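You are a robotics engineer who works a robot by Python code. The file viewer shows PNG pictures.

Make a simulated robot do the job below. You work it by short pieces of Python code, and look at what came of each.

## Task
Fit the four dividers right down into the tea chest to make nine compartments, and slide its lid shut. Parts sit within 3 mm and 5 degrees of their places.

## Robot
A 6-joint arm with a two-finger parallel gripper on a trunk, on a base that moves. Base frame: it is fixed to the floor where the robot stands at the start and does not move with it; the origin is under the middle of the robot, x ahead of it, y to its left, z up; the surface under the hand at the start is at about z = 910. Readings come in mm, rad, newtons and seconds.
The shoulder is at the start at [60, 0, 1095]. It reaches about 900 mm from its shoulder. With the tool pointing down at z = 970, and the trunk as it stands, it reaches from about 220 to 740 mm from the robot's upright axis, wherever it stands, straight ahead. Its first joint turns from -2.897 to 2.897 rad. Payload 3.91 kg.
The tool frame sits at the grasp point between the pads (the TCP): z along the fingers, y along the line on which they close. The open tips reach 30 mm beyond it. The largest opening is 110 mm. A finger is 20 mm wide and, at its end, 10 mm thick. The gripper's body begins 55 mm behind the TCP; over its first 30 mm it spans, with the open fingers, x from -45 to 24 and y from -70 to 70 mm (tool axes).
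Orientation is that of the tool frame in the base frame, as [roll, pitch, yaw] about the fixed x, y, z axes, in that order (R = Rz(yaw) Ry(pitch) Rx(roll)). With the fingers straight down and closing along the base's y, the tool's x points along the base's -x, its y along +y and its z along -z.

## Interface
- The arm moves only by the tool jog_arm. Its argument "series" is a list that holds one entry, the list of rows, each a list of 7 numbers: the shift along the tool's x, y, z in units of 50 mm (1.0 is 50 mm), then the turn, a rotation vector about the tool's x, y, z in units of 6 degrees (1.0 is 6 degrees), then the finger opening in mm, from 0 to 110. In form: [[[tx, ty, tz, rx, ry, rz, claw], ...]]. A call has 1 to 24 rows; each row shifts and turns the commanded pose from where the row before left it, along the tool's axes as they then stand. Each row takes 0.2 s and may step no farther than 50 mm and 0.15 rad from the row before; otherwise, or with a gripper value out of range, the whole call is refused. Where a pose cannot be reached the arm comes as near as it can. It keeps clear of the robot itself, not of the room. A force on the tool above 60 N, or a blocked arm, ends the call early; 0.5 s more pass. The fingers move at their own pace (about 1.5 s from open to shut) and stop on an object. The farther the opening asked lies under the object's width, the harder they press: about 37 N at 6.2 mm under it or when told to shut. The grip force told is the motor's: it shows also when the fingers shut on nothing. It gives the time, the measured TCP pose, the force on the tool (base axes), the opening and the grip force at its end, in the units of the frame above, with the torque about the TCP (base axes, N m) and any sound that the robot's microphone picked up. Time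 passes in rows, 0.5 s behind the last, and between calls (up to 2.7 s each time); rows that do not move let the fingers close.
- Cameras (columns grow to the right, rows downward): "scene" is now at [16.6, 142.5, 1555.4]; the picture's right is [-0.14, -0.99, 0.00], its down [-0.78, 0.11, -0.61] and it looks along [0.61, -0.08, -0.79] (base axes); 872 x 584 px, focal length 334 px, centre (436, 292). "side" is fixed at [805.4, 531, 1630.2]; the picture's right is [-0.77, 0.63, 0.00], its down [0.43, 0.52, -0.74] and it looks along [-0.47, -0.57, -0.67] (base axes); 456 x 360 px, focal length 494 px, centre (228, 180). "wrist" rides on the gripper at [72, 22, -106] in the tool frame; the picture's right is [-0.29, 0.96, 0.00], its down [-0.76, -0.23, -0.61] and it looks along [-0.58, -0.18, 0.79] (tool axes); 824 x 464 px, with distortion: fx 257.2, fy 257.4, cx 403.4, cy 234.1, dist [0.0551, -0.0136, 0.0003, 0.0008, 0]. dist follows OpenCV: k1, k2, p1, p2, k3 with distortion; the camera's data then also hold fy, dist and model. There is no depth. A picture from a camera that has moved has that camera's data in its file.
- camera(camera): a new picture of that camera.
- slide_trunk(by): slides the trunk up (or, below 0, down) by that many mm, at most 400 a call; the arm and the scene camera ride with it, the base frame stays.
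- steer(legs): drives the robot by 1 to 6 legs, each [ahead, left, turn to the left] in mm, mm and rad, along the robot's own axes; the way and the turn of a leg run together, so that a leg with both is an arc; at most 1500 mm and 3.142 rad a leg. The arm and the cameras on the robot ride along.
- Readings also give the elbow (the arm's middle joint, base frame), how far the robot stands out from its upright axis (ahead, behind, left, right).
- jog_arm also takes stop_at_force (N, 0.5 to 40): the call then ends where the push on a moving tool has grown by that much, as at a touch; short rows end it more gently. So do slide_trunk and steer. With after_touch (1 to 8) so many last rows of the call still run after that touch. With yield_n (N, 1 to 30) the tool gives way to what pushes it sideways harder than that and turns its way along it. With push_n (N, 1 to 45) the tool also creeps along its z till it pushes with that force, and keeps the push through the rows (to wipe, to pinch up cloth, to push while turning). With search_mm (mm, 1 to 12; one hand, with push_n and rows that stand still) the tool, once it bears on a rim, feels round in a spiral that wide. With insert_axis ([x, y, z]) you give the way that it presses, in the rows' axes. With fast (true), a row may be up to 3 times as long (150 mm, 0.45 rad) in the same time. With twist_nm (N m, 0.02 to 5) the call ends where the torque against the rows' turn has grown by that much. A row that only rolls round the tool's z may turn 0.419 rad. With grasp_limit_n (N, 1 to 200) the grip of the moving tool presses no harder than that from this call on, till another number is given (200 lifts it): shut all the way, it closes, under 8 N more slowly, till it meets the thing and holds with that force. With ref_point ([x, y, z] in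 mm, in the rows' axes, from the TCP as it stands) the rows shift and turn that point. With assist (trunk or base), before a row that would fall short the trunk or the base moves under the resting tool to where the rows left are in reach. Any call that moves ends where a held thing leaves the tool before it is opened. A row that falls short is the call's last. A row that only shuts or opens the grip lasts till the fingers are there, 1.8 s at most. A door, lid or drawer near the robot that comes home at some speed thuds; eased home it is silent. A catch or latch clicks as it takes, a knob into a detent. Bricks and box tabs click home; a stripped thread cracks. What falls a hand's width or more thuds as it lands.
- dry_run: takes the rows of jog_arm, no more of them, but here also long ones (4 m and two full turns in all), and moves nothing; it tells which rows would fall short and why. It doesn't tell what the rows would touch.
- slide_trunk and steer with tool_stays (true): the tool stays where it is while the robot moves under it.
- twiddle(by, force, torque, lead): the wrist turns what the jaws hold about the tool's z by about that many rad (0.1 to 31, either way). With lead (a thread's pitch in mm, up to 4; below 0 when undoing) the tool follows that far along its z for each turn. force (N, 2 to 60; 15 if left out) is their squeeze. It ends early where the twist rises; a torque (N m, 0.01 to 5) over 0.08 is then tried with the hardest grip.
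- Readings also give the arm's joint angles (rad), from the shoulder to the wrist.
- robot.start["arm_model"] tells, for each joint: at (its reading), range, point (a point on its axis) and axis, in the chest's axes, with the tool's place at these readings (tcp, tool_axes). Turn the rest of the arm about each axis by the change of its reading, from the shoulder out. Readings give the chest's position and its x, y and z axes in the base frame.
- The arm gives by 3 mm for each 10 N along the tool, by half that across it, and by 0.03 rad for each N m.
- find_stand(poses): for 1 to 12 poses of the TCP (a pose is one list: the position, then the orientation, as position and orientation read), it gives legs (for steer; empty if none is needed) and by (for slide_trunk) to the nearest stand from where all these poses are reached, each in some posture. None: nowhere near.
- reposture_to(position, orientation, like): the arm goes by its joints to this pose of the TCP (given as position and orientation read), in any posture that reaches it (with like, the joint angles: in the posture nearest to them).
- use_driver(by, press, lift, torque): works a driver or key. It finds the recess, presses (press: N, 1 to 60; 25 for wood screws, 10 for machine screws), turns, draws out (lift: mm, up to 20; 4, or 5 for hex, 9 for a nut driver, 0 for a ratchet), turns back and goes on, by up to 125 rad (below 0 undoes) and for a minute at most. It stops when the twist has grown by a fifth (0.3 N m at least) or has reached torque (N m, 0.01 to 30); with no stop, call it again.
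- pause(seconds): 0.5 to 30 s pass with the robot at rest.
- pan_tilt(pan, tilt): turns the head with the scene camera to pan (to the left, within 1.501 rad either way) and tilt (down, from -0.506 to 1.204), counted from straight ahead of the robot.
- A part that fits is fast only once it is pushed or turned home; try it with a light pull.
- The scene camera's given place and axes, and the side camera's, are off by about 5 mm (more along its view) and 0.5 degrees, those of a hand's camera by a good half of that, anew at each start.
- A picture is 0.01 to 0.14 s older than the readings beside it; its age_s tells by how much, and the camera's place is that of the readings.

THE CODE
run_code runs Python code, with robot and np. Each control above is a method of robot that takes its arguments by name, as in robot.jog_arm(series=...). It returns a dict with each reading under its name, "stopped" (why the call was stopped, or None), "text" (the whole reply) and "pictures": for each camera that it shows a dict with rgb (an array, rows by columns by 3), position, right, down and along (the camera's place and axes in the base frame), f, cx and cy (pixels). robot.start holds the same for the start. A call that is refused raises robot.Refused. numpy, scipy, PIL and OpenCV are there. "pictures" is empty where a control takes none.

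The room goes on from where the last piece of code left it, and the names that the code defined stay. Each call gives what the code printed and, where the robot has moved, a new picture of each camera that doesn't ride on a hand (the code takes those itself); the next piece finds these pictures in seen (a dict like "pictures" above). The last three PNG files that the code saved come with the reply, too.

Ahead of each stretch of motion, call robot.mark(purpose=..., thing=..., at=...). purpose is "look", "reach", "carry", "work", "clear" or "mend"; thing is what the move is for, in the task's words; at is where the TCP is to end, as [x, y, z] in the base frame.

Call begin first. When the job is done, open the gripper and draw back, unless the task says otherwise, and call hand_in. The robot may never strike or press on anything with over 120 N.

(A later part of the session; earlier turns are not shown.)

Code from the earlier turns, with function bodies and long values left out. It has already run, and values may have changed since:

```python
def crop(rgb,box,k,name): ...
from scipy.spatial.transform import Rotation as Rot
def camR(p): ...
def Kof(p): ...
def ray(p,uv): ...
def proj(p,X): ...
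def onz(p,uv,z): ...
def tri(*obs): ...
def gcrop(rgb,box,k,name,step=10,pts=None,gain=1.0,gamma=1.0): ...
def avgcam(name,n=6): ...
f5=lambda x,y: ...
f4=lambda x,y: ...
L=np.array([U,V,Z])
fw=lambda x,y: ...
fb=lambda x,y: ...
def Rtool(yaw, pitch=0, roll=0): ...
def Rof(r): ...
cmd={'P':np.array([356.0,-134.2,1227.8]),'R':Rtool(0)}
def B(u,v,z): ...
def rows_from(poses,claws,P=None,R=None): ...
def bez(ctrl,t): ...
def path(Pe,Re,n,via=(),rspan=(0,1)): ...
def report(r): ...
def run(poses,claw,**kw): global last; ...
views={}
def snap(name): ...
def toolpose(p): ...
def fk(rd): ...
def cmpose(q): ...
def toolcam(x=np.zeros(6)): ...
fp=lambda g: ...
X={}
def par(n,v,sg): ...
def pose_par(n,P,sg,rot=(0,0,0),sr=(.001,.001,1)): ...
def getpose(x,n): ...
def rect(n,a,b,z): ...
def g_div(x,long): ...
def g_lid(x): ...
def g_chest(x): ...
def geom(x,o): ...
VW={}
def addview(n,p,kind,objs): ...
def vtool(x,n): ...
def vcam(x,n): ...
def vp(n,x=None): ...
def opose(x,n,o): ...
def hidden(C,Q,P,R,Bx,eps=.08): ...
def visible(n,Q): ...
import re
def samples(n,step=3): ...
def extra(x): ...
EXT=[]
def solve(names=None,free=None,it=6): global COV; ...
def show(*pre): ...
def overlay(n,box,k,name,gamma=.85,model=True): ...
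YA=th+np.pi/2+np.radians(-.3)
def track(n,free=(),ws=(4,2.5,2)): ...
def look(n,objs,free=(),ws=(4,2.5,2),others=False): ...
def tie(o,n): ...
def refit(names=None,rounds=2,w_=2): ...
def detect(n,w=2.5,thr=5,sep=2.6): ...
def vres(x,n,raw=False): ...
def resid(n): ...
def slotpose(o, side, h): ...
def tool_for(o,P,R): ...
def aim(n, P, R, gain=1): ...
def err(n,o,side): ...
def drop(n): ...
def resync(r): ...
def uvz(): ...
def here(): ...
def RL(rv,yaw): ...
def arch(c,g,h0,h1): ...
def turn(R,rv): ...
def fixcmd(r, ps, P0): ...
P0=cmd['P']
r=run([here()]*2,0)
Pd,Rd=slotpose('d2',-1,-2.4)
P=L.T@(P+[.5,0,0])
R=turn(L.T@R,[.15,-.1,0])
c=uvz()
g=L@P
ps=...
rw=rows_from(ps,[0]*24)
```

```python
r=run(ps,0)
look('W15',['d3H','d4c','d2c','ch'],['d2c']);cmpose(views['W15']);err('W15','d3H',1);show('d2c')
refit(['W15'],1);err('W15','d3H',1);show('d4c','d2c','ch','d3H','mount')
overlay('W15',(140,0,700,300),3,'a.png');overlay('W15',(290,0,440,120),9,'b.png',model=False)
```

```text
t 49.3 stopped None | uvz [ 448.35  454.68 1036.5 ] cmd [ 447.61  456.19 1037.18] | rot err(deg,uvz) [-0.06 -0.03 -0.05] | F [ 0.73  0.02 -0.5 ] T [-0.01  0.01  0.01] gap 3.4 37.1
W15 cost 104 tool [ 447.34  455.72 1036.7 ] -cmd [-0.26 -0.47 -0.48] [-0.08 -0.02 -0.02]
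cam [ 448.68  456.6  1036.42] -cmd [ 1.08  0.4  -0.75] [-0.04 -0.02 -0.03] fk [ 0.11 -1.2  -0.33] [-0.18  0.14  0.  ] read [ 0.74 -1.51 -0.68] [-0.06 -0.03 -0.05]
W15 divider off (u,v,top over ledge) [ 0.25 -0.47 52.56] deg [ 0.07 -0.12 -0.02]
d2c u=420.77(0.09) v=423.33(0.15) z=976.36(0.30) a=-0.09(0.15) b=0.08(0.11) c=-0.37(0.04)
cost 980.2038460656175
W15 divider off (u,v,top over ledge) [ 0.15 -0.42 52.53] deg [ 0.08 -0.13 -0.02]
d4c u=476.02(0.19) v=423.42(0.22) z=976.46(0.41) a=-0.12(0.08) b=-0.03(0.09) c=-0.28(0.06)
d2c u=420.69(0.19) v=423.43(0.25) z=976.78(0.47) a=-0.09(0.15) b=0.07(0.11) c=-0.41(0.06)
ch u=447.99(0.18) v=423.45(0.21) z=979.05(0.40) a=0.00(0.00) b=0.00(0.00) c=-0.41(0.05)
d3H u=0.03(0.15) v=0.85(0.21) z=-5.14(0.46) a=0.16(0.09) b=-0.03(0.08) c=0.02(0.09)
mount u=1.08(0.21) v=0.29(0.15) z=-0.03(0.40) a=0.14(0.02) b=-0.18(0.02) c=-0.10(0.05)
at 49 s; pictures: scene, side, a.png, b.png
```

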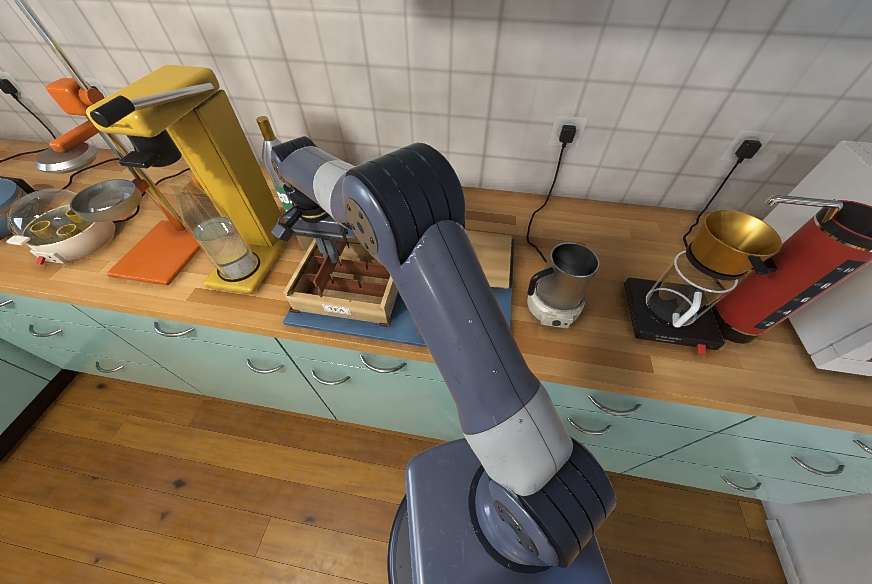

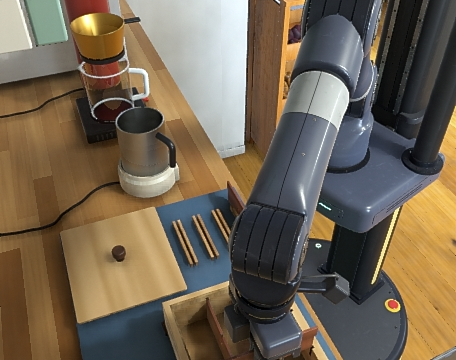

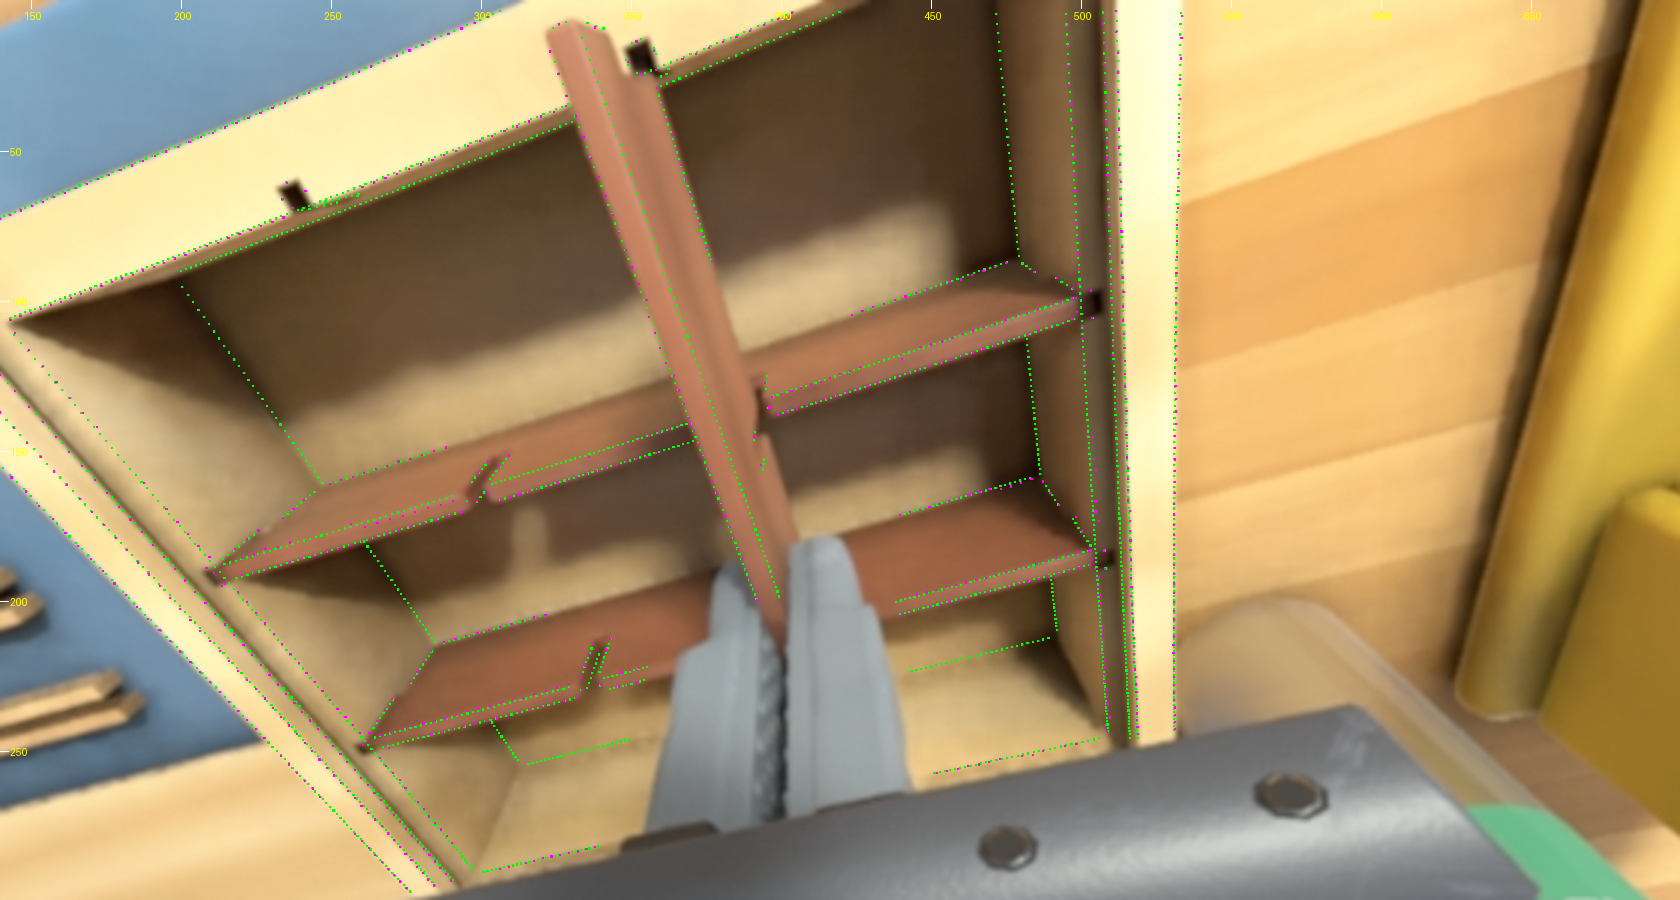

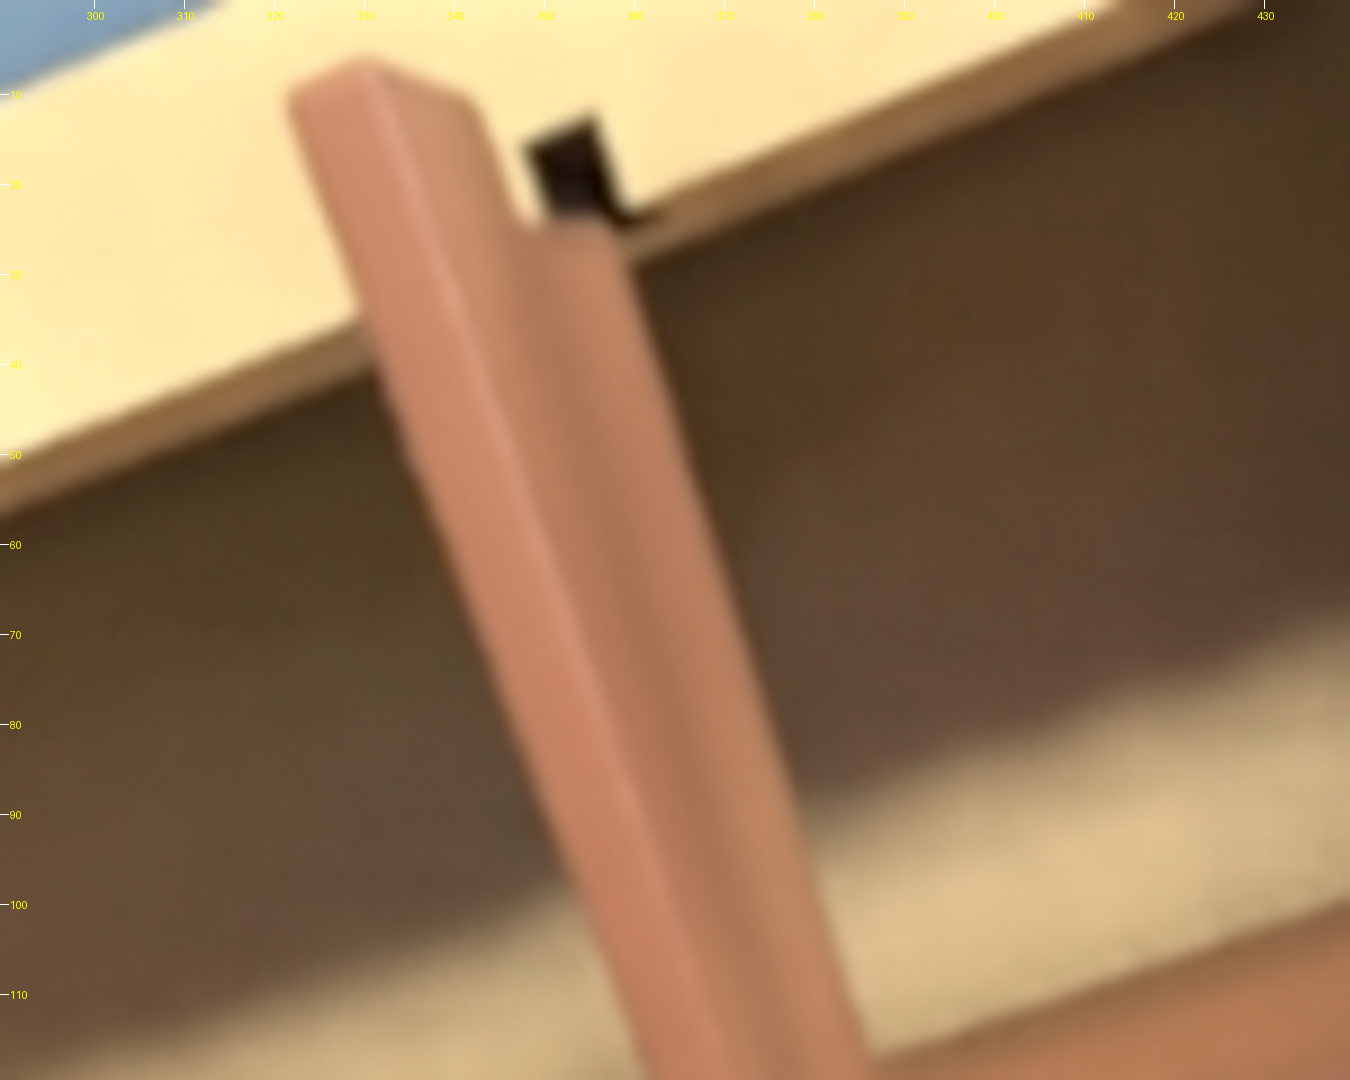

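```python
P=cmd['P']+B(0,.35,-25.5);R=cmd['R'];P0=cmd['P']
ps=path(P,R,7,via=[P+[0,0,23],P+[0,0,20]])
r=run(ps,0,stop_at_force=6);fixcmd(r,ps,P0)
look('W16',['d3H','d4c','d2c','ch']);cmpose(views['W16']);err('W16','d3H',1)
overlay('W16',(290,0,440,160),7,'b.png',model=False)
```

```text
t 51.1 stopped None | uvz [ 447.14  456.19 1010.3 ] cmd [ 447.61  456.54 1011.68] | rot err(deg,uvz) [-0.06 -0.03 -0.05] | F [ 1.   -0.52  0.  ] T [0.04 0.   0.03] gap 3.4 36.9
W16 cost 149 tool [ 447.39  457.46 1011.09] -cmd [-0.21  0.92 -0.59] [-0.11  0.08 -0.05]
cam [ 448.83  457.12 1010.88] -cmd [ 1.22  0.58 -0.8 ] [-0.07  0.02 -0.03] fk [0.05 0.11 0.51] [-0.1   0.06 -0.01] read [-0.46 -0.36 -1.38] [-0.06 -0.03 -0.05]
W16 divider off (u,v,top over ledge) [ 0.01  1.35 26.89] deg [ 0.06 -0.05 -0.02]
at 51 s; pictures: scene, side, b.png
```

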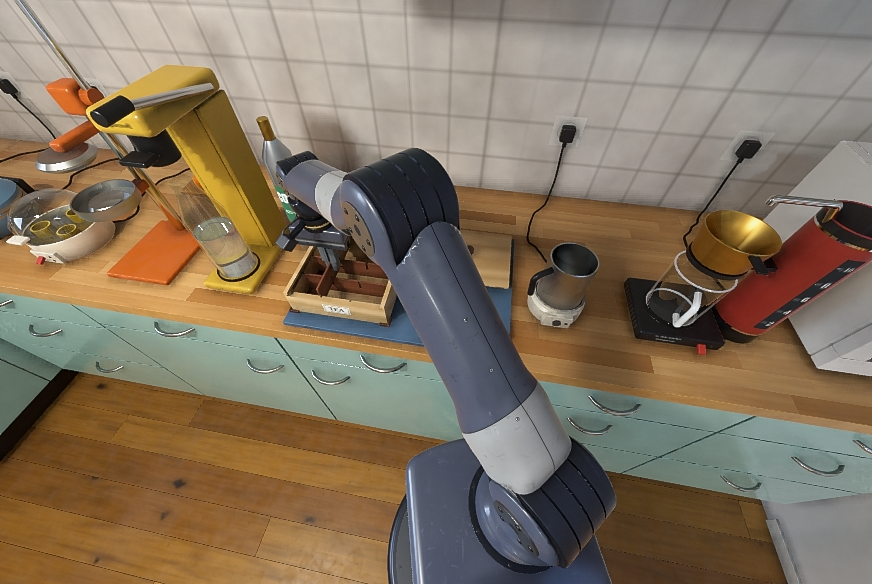

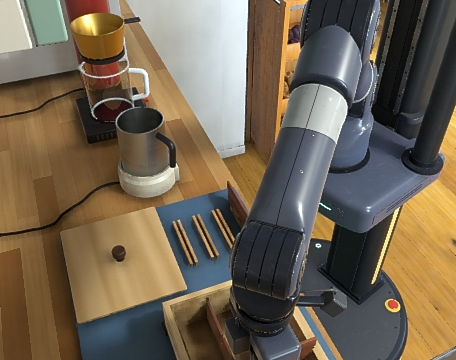

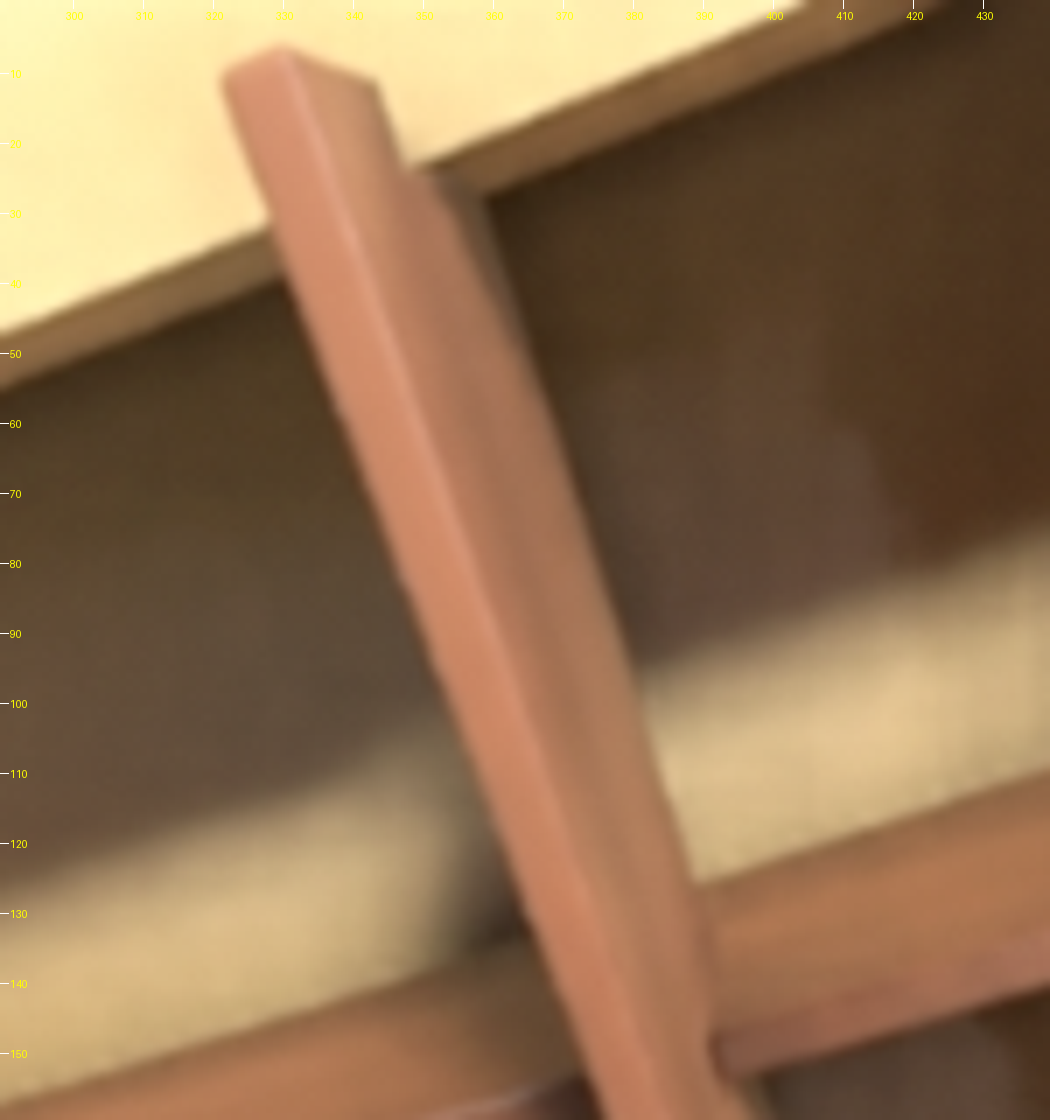

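```python
resid('W16')
look('W17',['d3H','d4c','d2c','ch']);err('W17','d3H',1);drop('W17')
overlay('W16',(80,0,600,300),3,'a.png')
for n in ['W4','W5','W6','W7','W10','W11','W12','W15','W16']:
    q=views[n];print(n,q['read']['joint angles'],q['read']['robot x, y, heading'],q['read']['chest position'],vtool(X,n)[0]-L@q['cmd']['P'])
```

```text
W16 d3H:ear-1-1 n1 0.84; d3H:bot-1-1 n12 -0.20; d3H:slot-1-1-1 n1 0.24; d3H:top10 n37 0.06; d3H:tip-1 n1 0.45; d4c:top-10 n19 -0.40; d4c:top-11 n6 -0.27; d4c:top-12 n22 -0.01; d4c:end-1-1 n5 -0.16; d4c:bot-1-1 n11 0.08; d4c:slot-1-1-1 n5 0.05; d4c:end-11 n4 -0.28; d4c:bot-11 n14 0.10; d4c:top10 n16 0.10; d4c:top11 n6 0.13; d4c:top12 n21 0.44; d4c:st-1-1 n1 -0.54; d4c:st-11 n1 0.35; d2c:top-10 n18 -0.82; d2c:top-11 n12 0.84; d2c:top-12 n29 -0.77; d2c:end-1-1 n3 0.07; d2c:bot-1-1 n11 -0.21; d2c:slot-1-1-1 n5 -0.35; d2c:slot-1-11 n2 -0.54; d2c:end-11 n2 0.46; d2c:bot-11 n16 0.18; d2c:top10 n19 -0.38; d2c:top11 n24 -0.47; d2c:top12 n35 -0.58; d2c:slot1-1-1 n2 0.38; d2c:st-1-1 n1 -0.84; d2c:st-11 n1 -0.26; d2c:st11 n1 0.41; ch:inF n62 1.02; ch:inR n45 -0.43; ch:inL n45 -0.29; ch:outF n54 0.96; ch:outR n49 0.05; ch:outL n53 0.02; ch:lipR n51 0.31; ch:lipuR n48 0.10; ch:lipFR n1 -1.32; ch:sv-1-1-1 n4 0.01; ch:sh-1-1-1 n1 -0.21; ch:fh-1-1-1 n1 -0.04; ch:sv-1-11 n1 1.43; ch:sh-1-11 n1 -0.19; ch:fh-1-11 n1 -0.10; ch:fe-1 n1 0.79; ch:sv1-1-1 n5 -0.01; ch:sh1-1-1 n1 -0.04; ch:lipL n57 -0.12; ch:lipuL n57 0.04; ch:sv-11-1 n3 0.10; ch:sh-11-1 n1 0.32; ch:sh-111 n1 0.21; ch:sv11-1 n4 0.22; ch:sh11-1 n1 0.08; ch:sh111 n1 0.03
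W17 cost 144 tool [ 447.4   457.46 1011.1 ] -cmd [-0.2   0.91 -0.58] [-0.11  0.08 -0.05]
W17 divider off (u,v,top over ledge) [ 0.01  1.35 26.9 ] deg [ 0.07 -0.05 -0.02]
W4 [-0.435, 0.768, 0.0, 0.902, -0.003, 1.473, -0.824] [0.0, 1.0, -0.002] [0.5, 1.8, 1095.3] [ 0.31 -0.77 -1.12]
W5 [-0.466, 0.881, 0.0, 0.929, -0.003, 1.333, -0.791] [0.0, 1.0, -0.002] [0.6, 1.9, 1095.3] [-0.18 -1.04 -0.25]
W6 [-0.468, 0.908, 0.0, 0.962, -0.002, 1.271, -0.796] [0.0, 1.0, -0.002] [0.6, 1.9, 1095.3] [-0.75 -0.39 -0.42]
W7 [-0.466, 0.944, 0.0, 0.986, -0.003, 1.211, -0.796] [0.0, 1.0, -0.002] [0.6, 1.9, 1095.3] [-0.63 -0.58  2.95]
W10 [-0.532, 0.771, 0.0, 1.119, 0.003, 1.246, -0.733] [0.0, 1.0, -0.002] [0.7, 0.3, 1095.5] [-0.28 -0.15  0.01]
W11 [-0.534, 0.796, 0.0, 1.154, -0.005, 1.185, -0.719] [0.0, 1.0, -0.002] [0.7, 0.4, 1095.5] [-0.52 -0.68  2.34]
W12 [-0.532, 0.843, 0.0, 1.175, 0.005, 1.121, -0.733] [0.0, 1.0, -0.002] [0.5, 0.2, 1095.6] [-0.33 -0.69  2.78]
W15 [-0.536, 0.892, 0.0, 0.906, 0.003, 1.344, 0.846] [0.0, 1.0, -0.002] [0.9, 1.3, 1095.5] [-0.09 -0.51 -0.45]
W16 [-0.538, 0.92, 0.0, 0.932, 0.003, 1.288, 0.848] [0.0, 1.0, -0.002] [0.9, 1.3, 1095.5] [-0.21  0.92 -0.59]
at 51 s; pictures: a.png
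```

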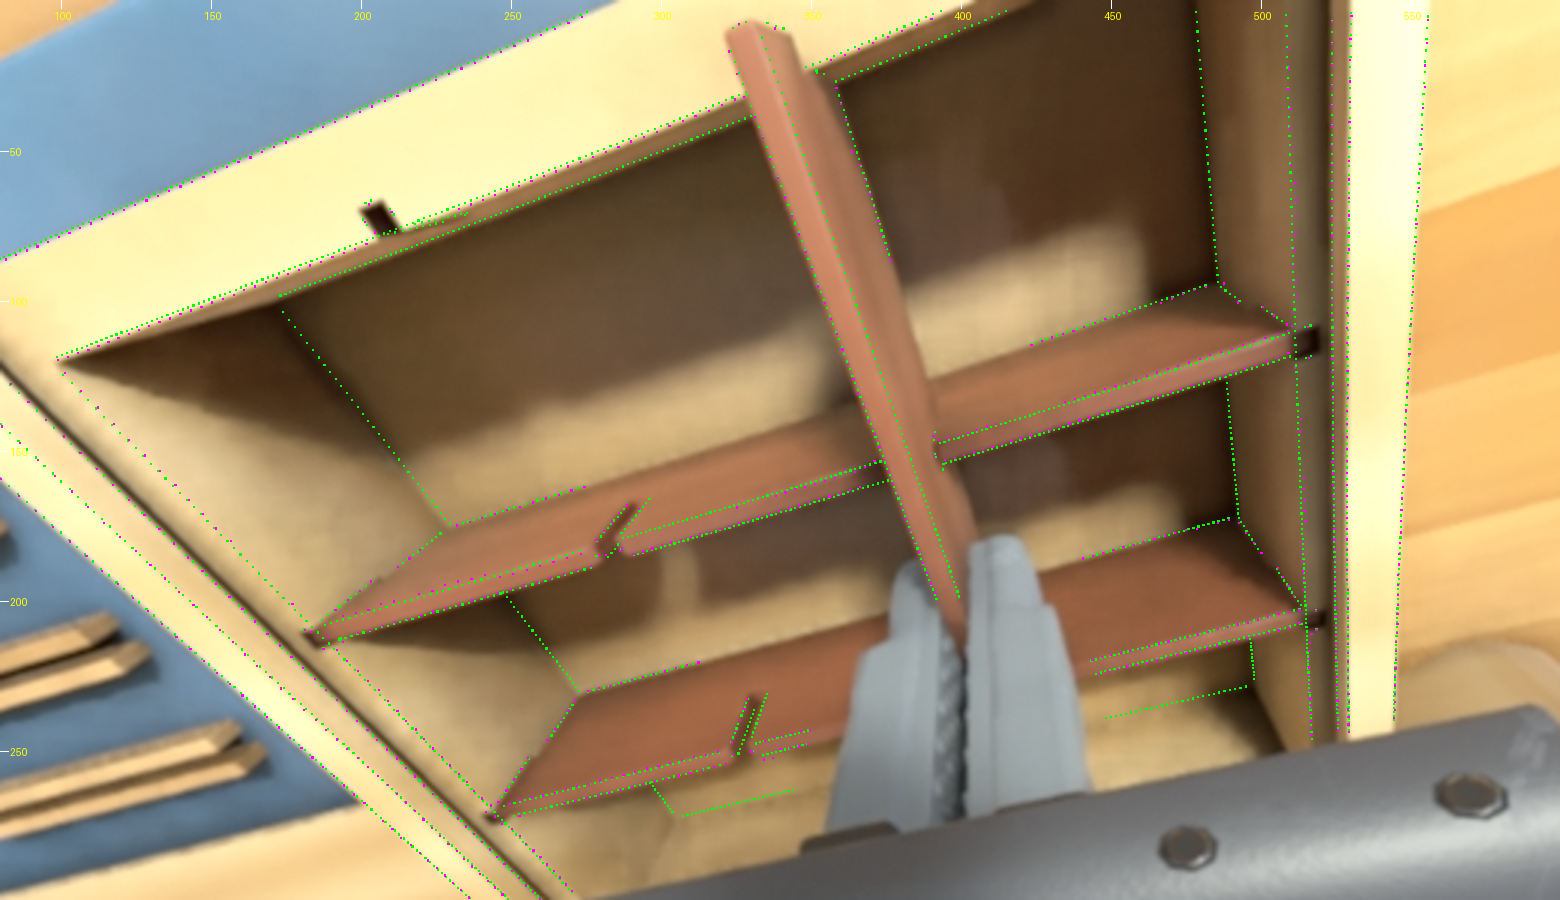

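```python
SK=['ch:fl','lid:b','d.H:top-1','d.c:']
VW['W16']['skip']=list(SK);track('W16');err('W16','d3H',1)
P=cmd['P']+B(0.2,-1.1,-3);P0=cmd['P'];ps=[(P+[0,0,1.5],cmd['R']),(P,cmd['R'])]
r=run(ps,0,stop_at_force=6);fixcmd(r,ps,P0)
look('W17',['d3H','d4c','d2c','ch']);err('W17','d3H',1);print(r['joint angles'])
```

```text
W16 cost 47 tool [ 447.12  457.35 1011.2 ] -cmd [-0.49  0.81 -0.48] [-0.06  0.02 -0.07]
W16 divider off (u,v,top over ledge) [-0.26  1.24 27.  ] deg [ 0.12 -0.11 -0.04]
t 51.6 stopped None | uvz [ 448.22  454.75 1009.6 ] cmd [ 447.81  455.44 1008.68] | rot err(deg,uvz) [-0.06 -0.03 -0.05] | F [ 0.23  0.6  -0.5 ] T [-0.05 -0.01 -0.01] gap 3.4 36.8
W17 cost 45 tool [ 447.43  455.34 1009.96] -cmd [-0.37 -0.1   1.28] [-0.07  0.02 -0.09]
W17 divider off (u,v,top over ledge) [ 0.07 -0.76 25.76] deg [ 0.11 -0.11 -0.06]
[-0.534, 0.918, 0.0, 0.941, 0.003, 1.281, 0.845]
at 52 s; pictures: scene, side
```

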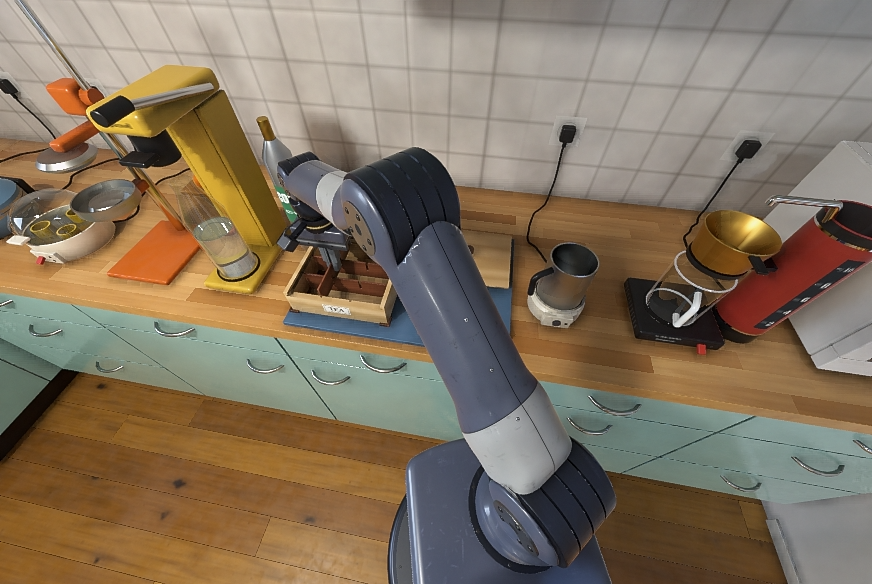

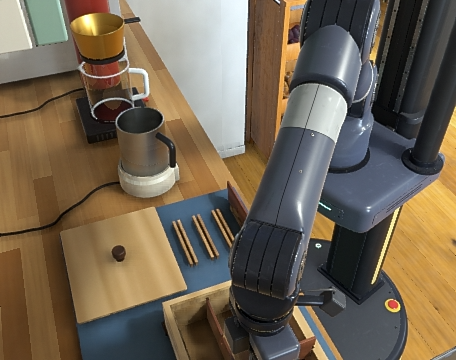

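```python
P=B(447.8,456.05,978.7);P0=cmd['P'];R=cmd['R']
ps=[(P+[0,0,dz],R) for dz in (29,27,25,22.5,20,16,12,8,5,3,1.5,0)]
r=run(ps,0,stop_at_force=6);fixcmd(r,ps,P0)
look('W18',['d3H','d4c','d2c','ch']);err('W18','d3H',1);print(r['joint angles'])
overlay('W18',(40,0,600,300),3,'a.png')
```

```text
t 54.8 stopped stopped in row 12: the force on the tool changed by as much as was asked; the commanded pose now lies on the row's line, as far along as the tool got | uvz [447.35 455.52 982.3 ] cmd [447.8  456.05 978.7 ] | rot err(deg,uvz) [-0.06 -0.03 -0.17] | F [0.14 0.57 0.6 ] T [-0.03  0.01 -0.02] gap 3.4 37.0
aim now [447.8  456.05 980.2 ] 0.0
W18 cost 45 tool [446.86 455.66 982.05] -cmd [-0.94 -0.39  1.85] [-0.12  0.01 -0.13]
W18 divider off (u,v,top over ledge) [-0.51 -0.45 -2.14] deg [ 0.05 -0.12 -0.1 ]
[-0.536, 0.951, 0.0, 0.969, 0.003, 1.222, 0.846]
at 55 s; pictures: scene, side, a.png
```

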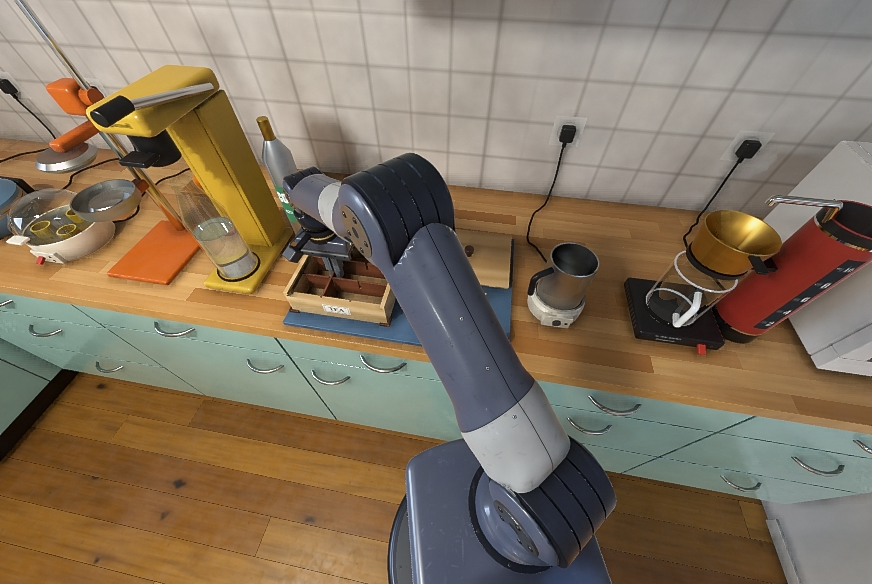

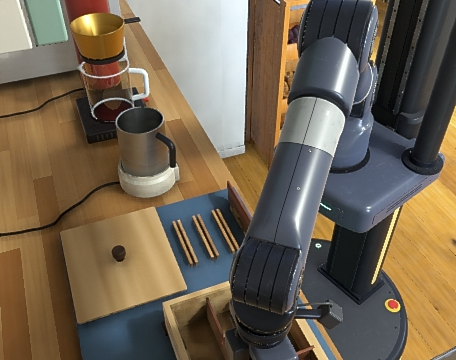

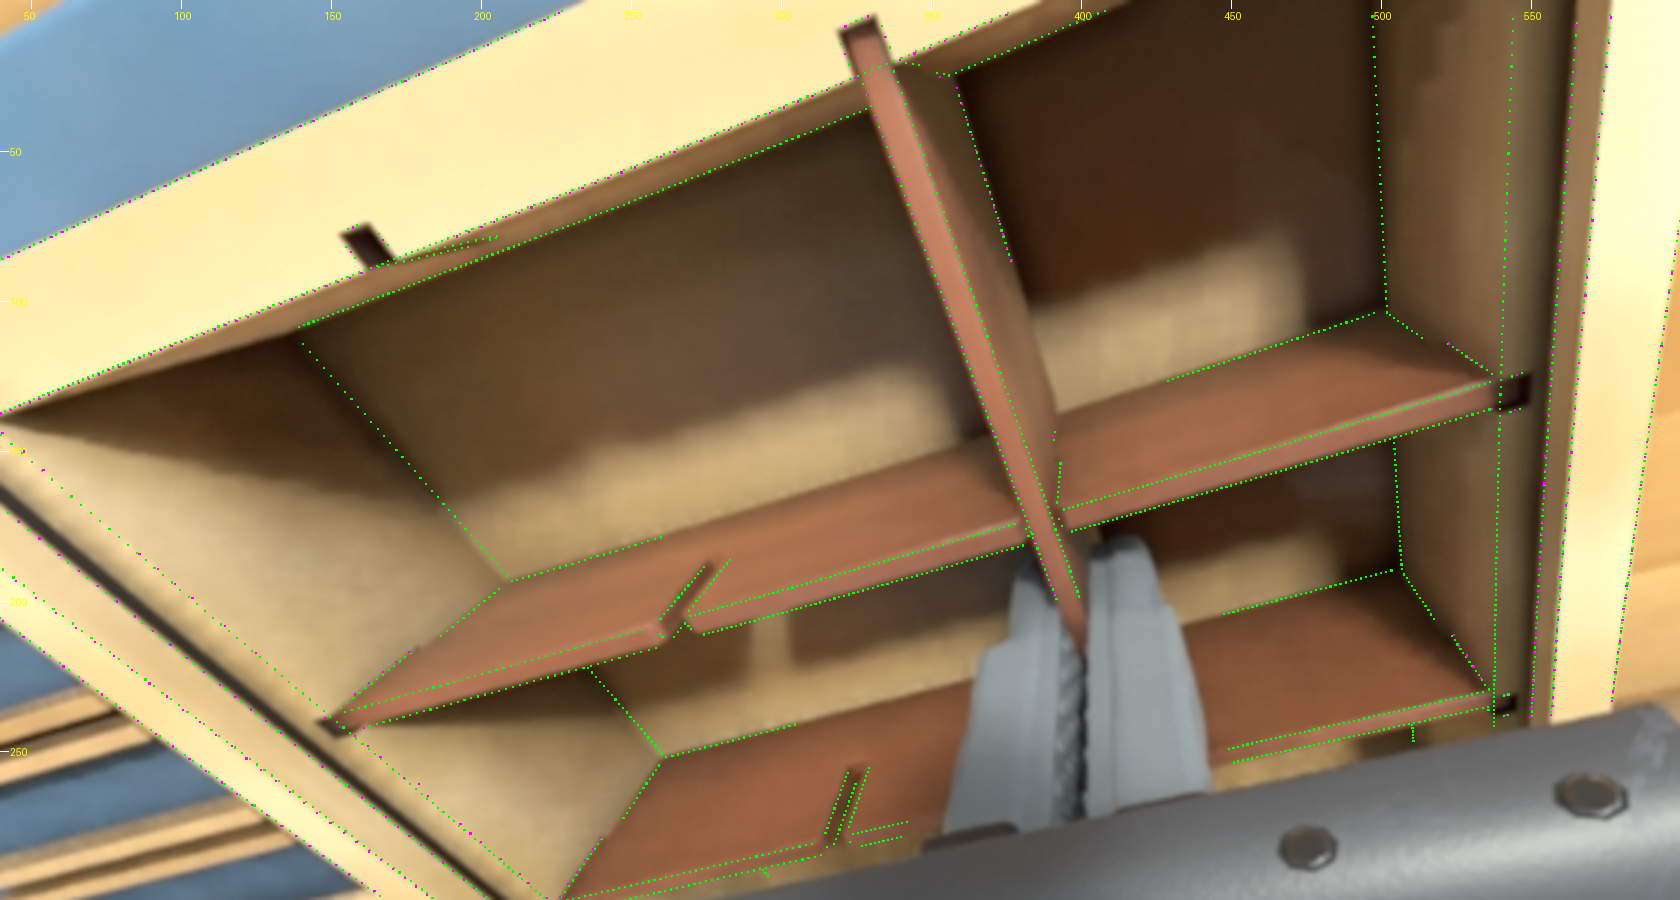

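```python
cmd['P']=cmd['P']+[0,0,1.0]
robot.mark(purpose='clear',thing='first short divider',at=cmd['P'].tolist())
r=run([here()],26)
c=uvz();g=getpose(X,'d1')[0]+[.5,.6,5.3];print(g,X['d1.c'])
robot.mark(purpose='reach',thing='second short divider',at=B(*g).tolist())
assert r['finger_gap']>20
ps=path(B(*g),RL([0,0,0],YA),24,via=arch(c,g,1130,1130),rspan=(.13,.85))
rw=rows_from(ps,[26]*24);d=robot.dry_run(series=[rw])['text'];print(d);assert 'every row' in d
r=run(ps,26)
look('W19',['d1','lid']);cmpose(views['W19'])
print(getpose(X,'d1')[0])
overlay('W19',(0,0,560,300),3,'a.png')
gcrop(avgcam('scene',2)['rgb'],(275,210,415,330),8,'b.png')
```

```text
t 55.3 stopped None | uvz [446.95 455.81 982.2 ] cmd [447.8  456.05 981.2 ] | rot err(deg,uvz) [-0.18 -0.03 -0.05] | F [-0.22  0.04 -0.3 ] T [-0.02  0.04 -0.01] gap 26.1 0.0
[341.55 161.66 976.32] -0.43035081564331434
every row is in reach
t 61.1 stopped None | uvz [340.87 159.95 975.8 ] cmd [341.55 161.66 976.32] | rot err(deg,uvz) [0.   0.21 0.21] | F [-0.17 -0.79  0.3 ] T [-0.03  0.04  0.  ] gap 26.1 0.1
W19 cost 24 tool [341.28 159.56 976.36] -cmd [-0.27 -2.09  0.04] [-0.01  0.17  0.2 ]
cam [341.76 159.98 975.69] -cmd [ 0.21 -1.68 -0.63] [0.01 0.32 0.21] fk [ 0.16 -1.71  0.87] [-0.04  0.21  0.21] read [-0.68 -1.7  -0.52] [0.   0.21 0.21]
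[341.05 161.06 971.02]
at 61 s; pictures: scene, side, a.png, b.png
```

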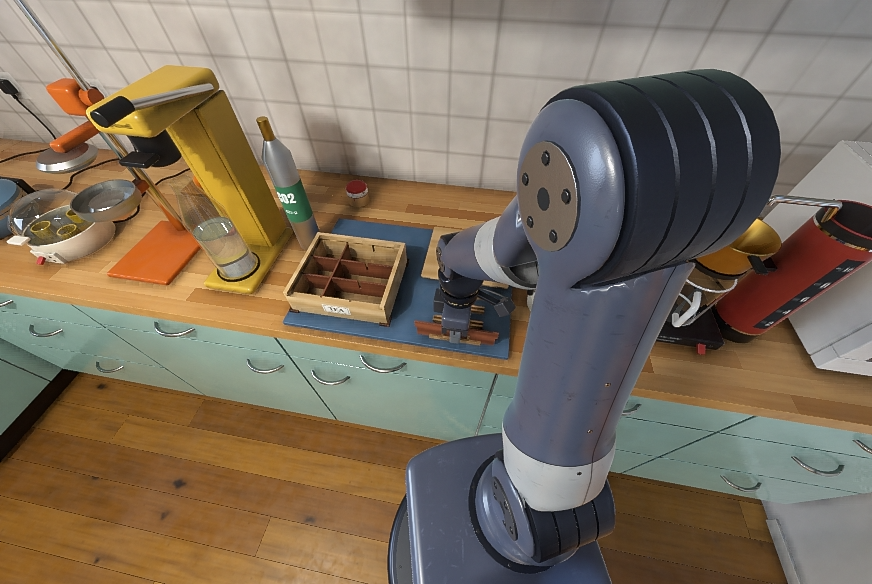

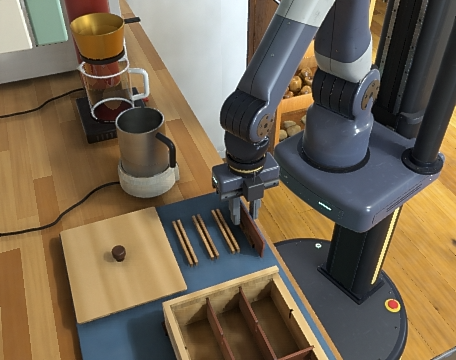

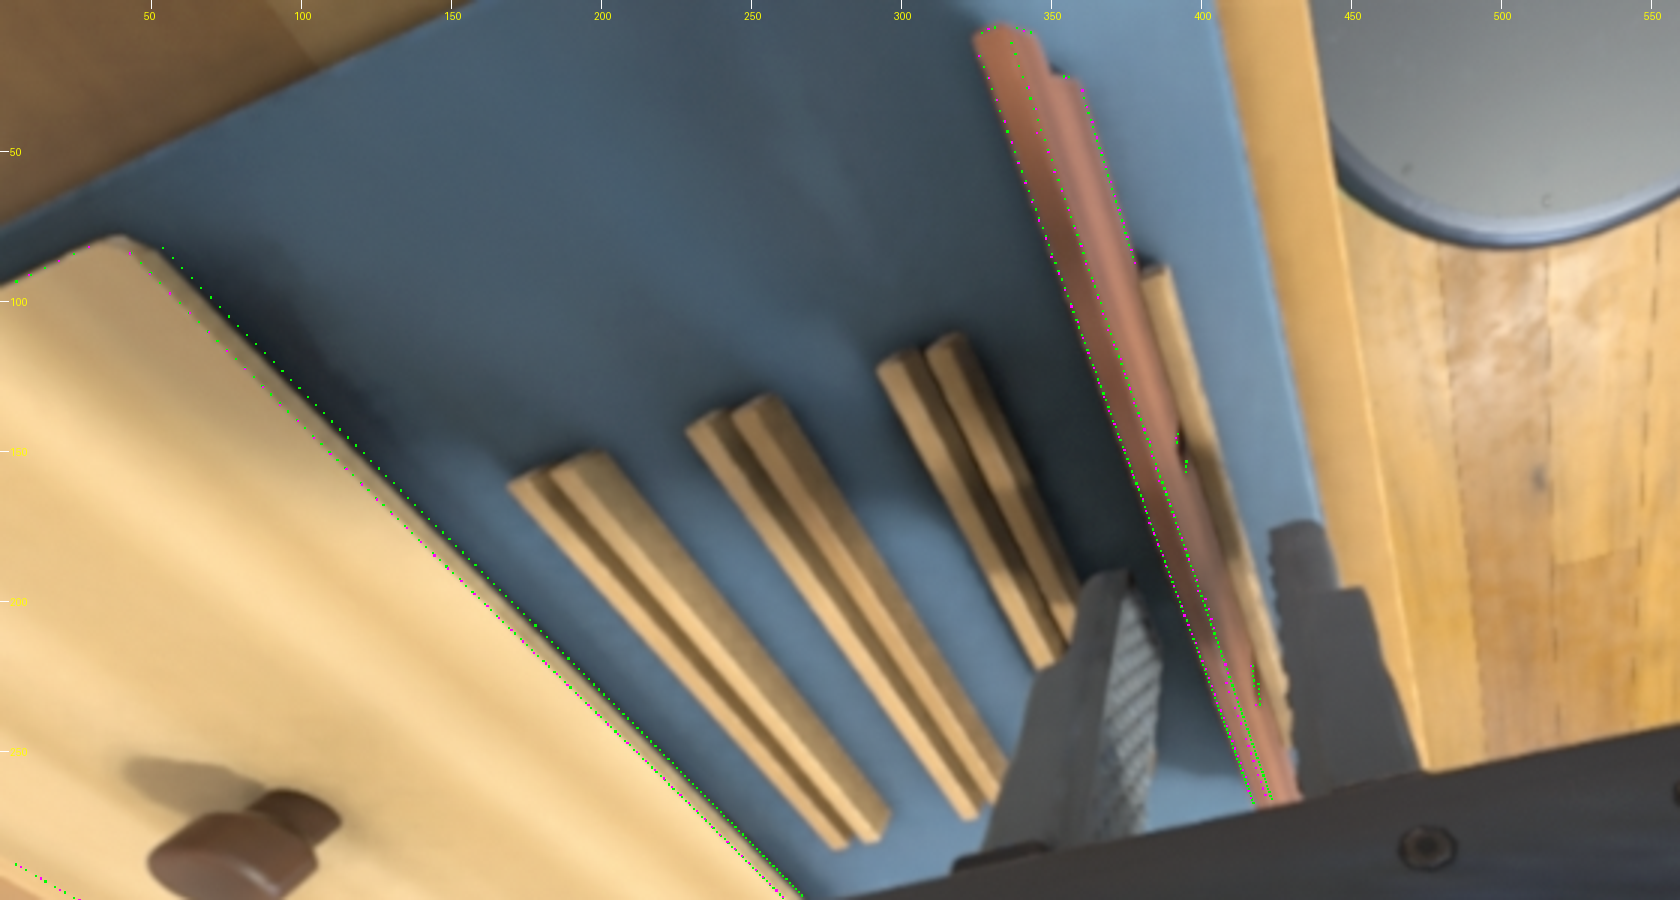

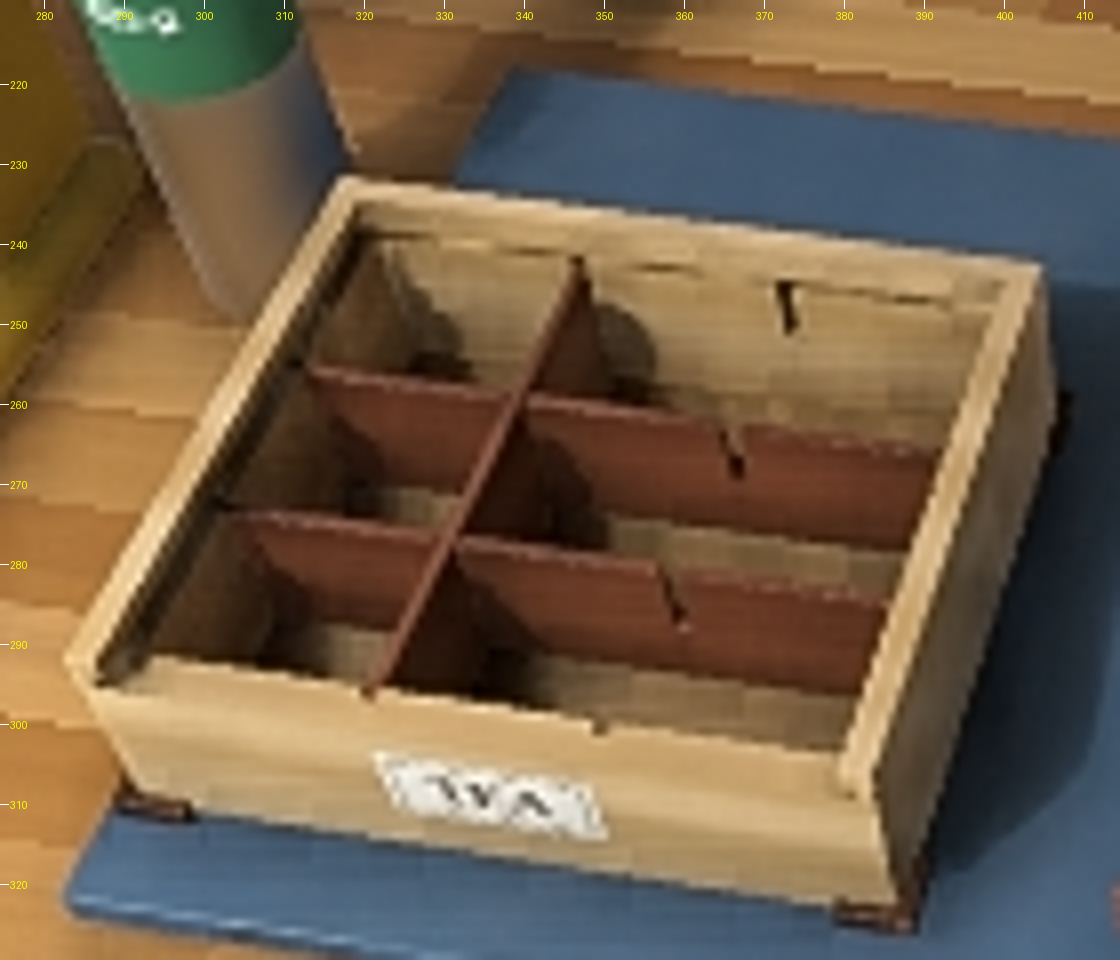

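```python
r=run([here()]*2,0)
pose_par('d1H',(0.05,1.3,-5.3),(.2,3,3),rot=(0,.1,0.03),sr=(1,.15,.12))
EXT.append(tie('d1','W20'))
look('W20',['d1H','lid'],['d1H'])
Pd,Rd=slotpose('d3',1,-2.4)
pose_par('d3c',Pd,(.5,.5,1),rot=(0,0,X['ch.c']-90),sr=(.2,1.,.4))
refit(['W16','W17','W18','W19','W20'],1);show('','d1H','d3H','ch','mount')
assert 2<r['finger_gap']<5
P,R=tool_for('d1H',*slotpose('d1H',-1,X['H']+6));P=L.T@(P+[.45,0.2,0]);R=turn(L.T@R,[.1,0,0.05])
c=uvz();g=L@P
robot.mark(purpose='carry',thing='second short divider',at=B(g[0],g[1],982).tolist())
ps=path(P,R,24,via=[B(c[0],c[1],1070),B(c[0],c[1],1130),B(g[0],g[1],1135),B(g[0],g[1],1105),B(g[0],g[1],1075)],rspan=(.13,.87))
rw=rows_from(ps,[0]*24);d=robot.dry_run(series=[rw])['text'];assert 'every row' in d
r=run(ps,0)
look('W21',['d1H','d4c','d2c','d3c','ch']);err('W21','d1H',-1);print(r['joint angles'])
overlay('W21',(140,0,700,300),3,'a.png');overlay('W21',(290,0,440,120),9,'b.png',model=False)
```

```text
t 62.1 stopped None | uvz [342.51 159.73 976.2 ] cmd [341.55 161.66 976.32] | rot err(deg,uvz) [0.   0.21 0.21] | F [-0.83 -0.36  0.  ] T [-0.    0.01 -0.04] gap 3.3 37.2
W20 cost 13 tool [341.56 160.55 975.81] -cmd [ 0.01 -1.11 -0.52] [-0.02  0.19  0.15]
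cost 1111.5138439815405
 T=3.76(0.02) H=47.06(0.09) He=22.00(5.00) LeL=101.11(0.17) LbL=97.11(0.10) LeS=86.24(0.09) LbS=82.24(0.09) SL=32.65(0.04) SS=27.70(0.04) Ws=5.45(0.03) lidA=91.02(0.09) lidB=104.69(0.11) lidT=5.00(2.00) a=82.96(0.07) b=97.90(0.08) A=95.84(0.08) Bv=110.65(0.09) al=87.25(0.08) bl=101.95(0.08) ht=11.15(0.04) hg=4.85(0.05) hf=51.00(4.00) sa=27.66(0.03) sb=32.64(0.03) ws=4.83(0.02) ds=3.90(0.03) hs=22.15(0.07) hb=55.01(0.24) bg=106.00(2.00) blw=0.24(0.04) blo=0.30(0.14)
d1H u=0.03(0.13) v=0.27(0.18) z=-4.62(0.50) a=0.05(0.09) b=0.21(0.10) c=-0.07(0.09)
d3H u=-0.00(0.12) v=0.48(0.18) z=-5.03(0.44) a=0.22(0.08) b=-0.06(0.06) c=0.07(0.07)
ch u=448.08(0.15) v=423.17(0.16) z=979.22(0.38) a=0.00(0.00) b=0.00(0.00) c=-0.42(0.04)
mount u=1.34(0.18) v=0.40(0.13) z=-0.20(0.39) a=0.18(0.02) b=-0.19(0.02) c=-0.08(0.04)
t 68.0 stopped None | uvz [ 448.19  389.97 1038.2 ] cmd [ 448.02  390.78 1036.89] | rot err(deg,uvz) [-0.33 -0.17  0.02] | F [-0.18  0.57 -0.5 ] T [ 0.01  0.03 -0.05] gap 3.3 37.3
W21 cost 49 tool [ 447.8   390.65 1038.5 ] -cmd [-0.22 -0.14  1.6 ] [-0.26 -0.19 -0.1 ]
W21 divider off (u,v,top over ledge) [ 0.24  0.05 54.67] deg [-0.16 -0.19 -0.05]
[-0.459, 0.763, 0.0, 1.129, -0.005, 1.251, 0.77]
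at 68 s; pictures: scene, side, a.png, b.png
```

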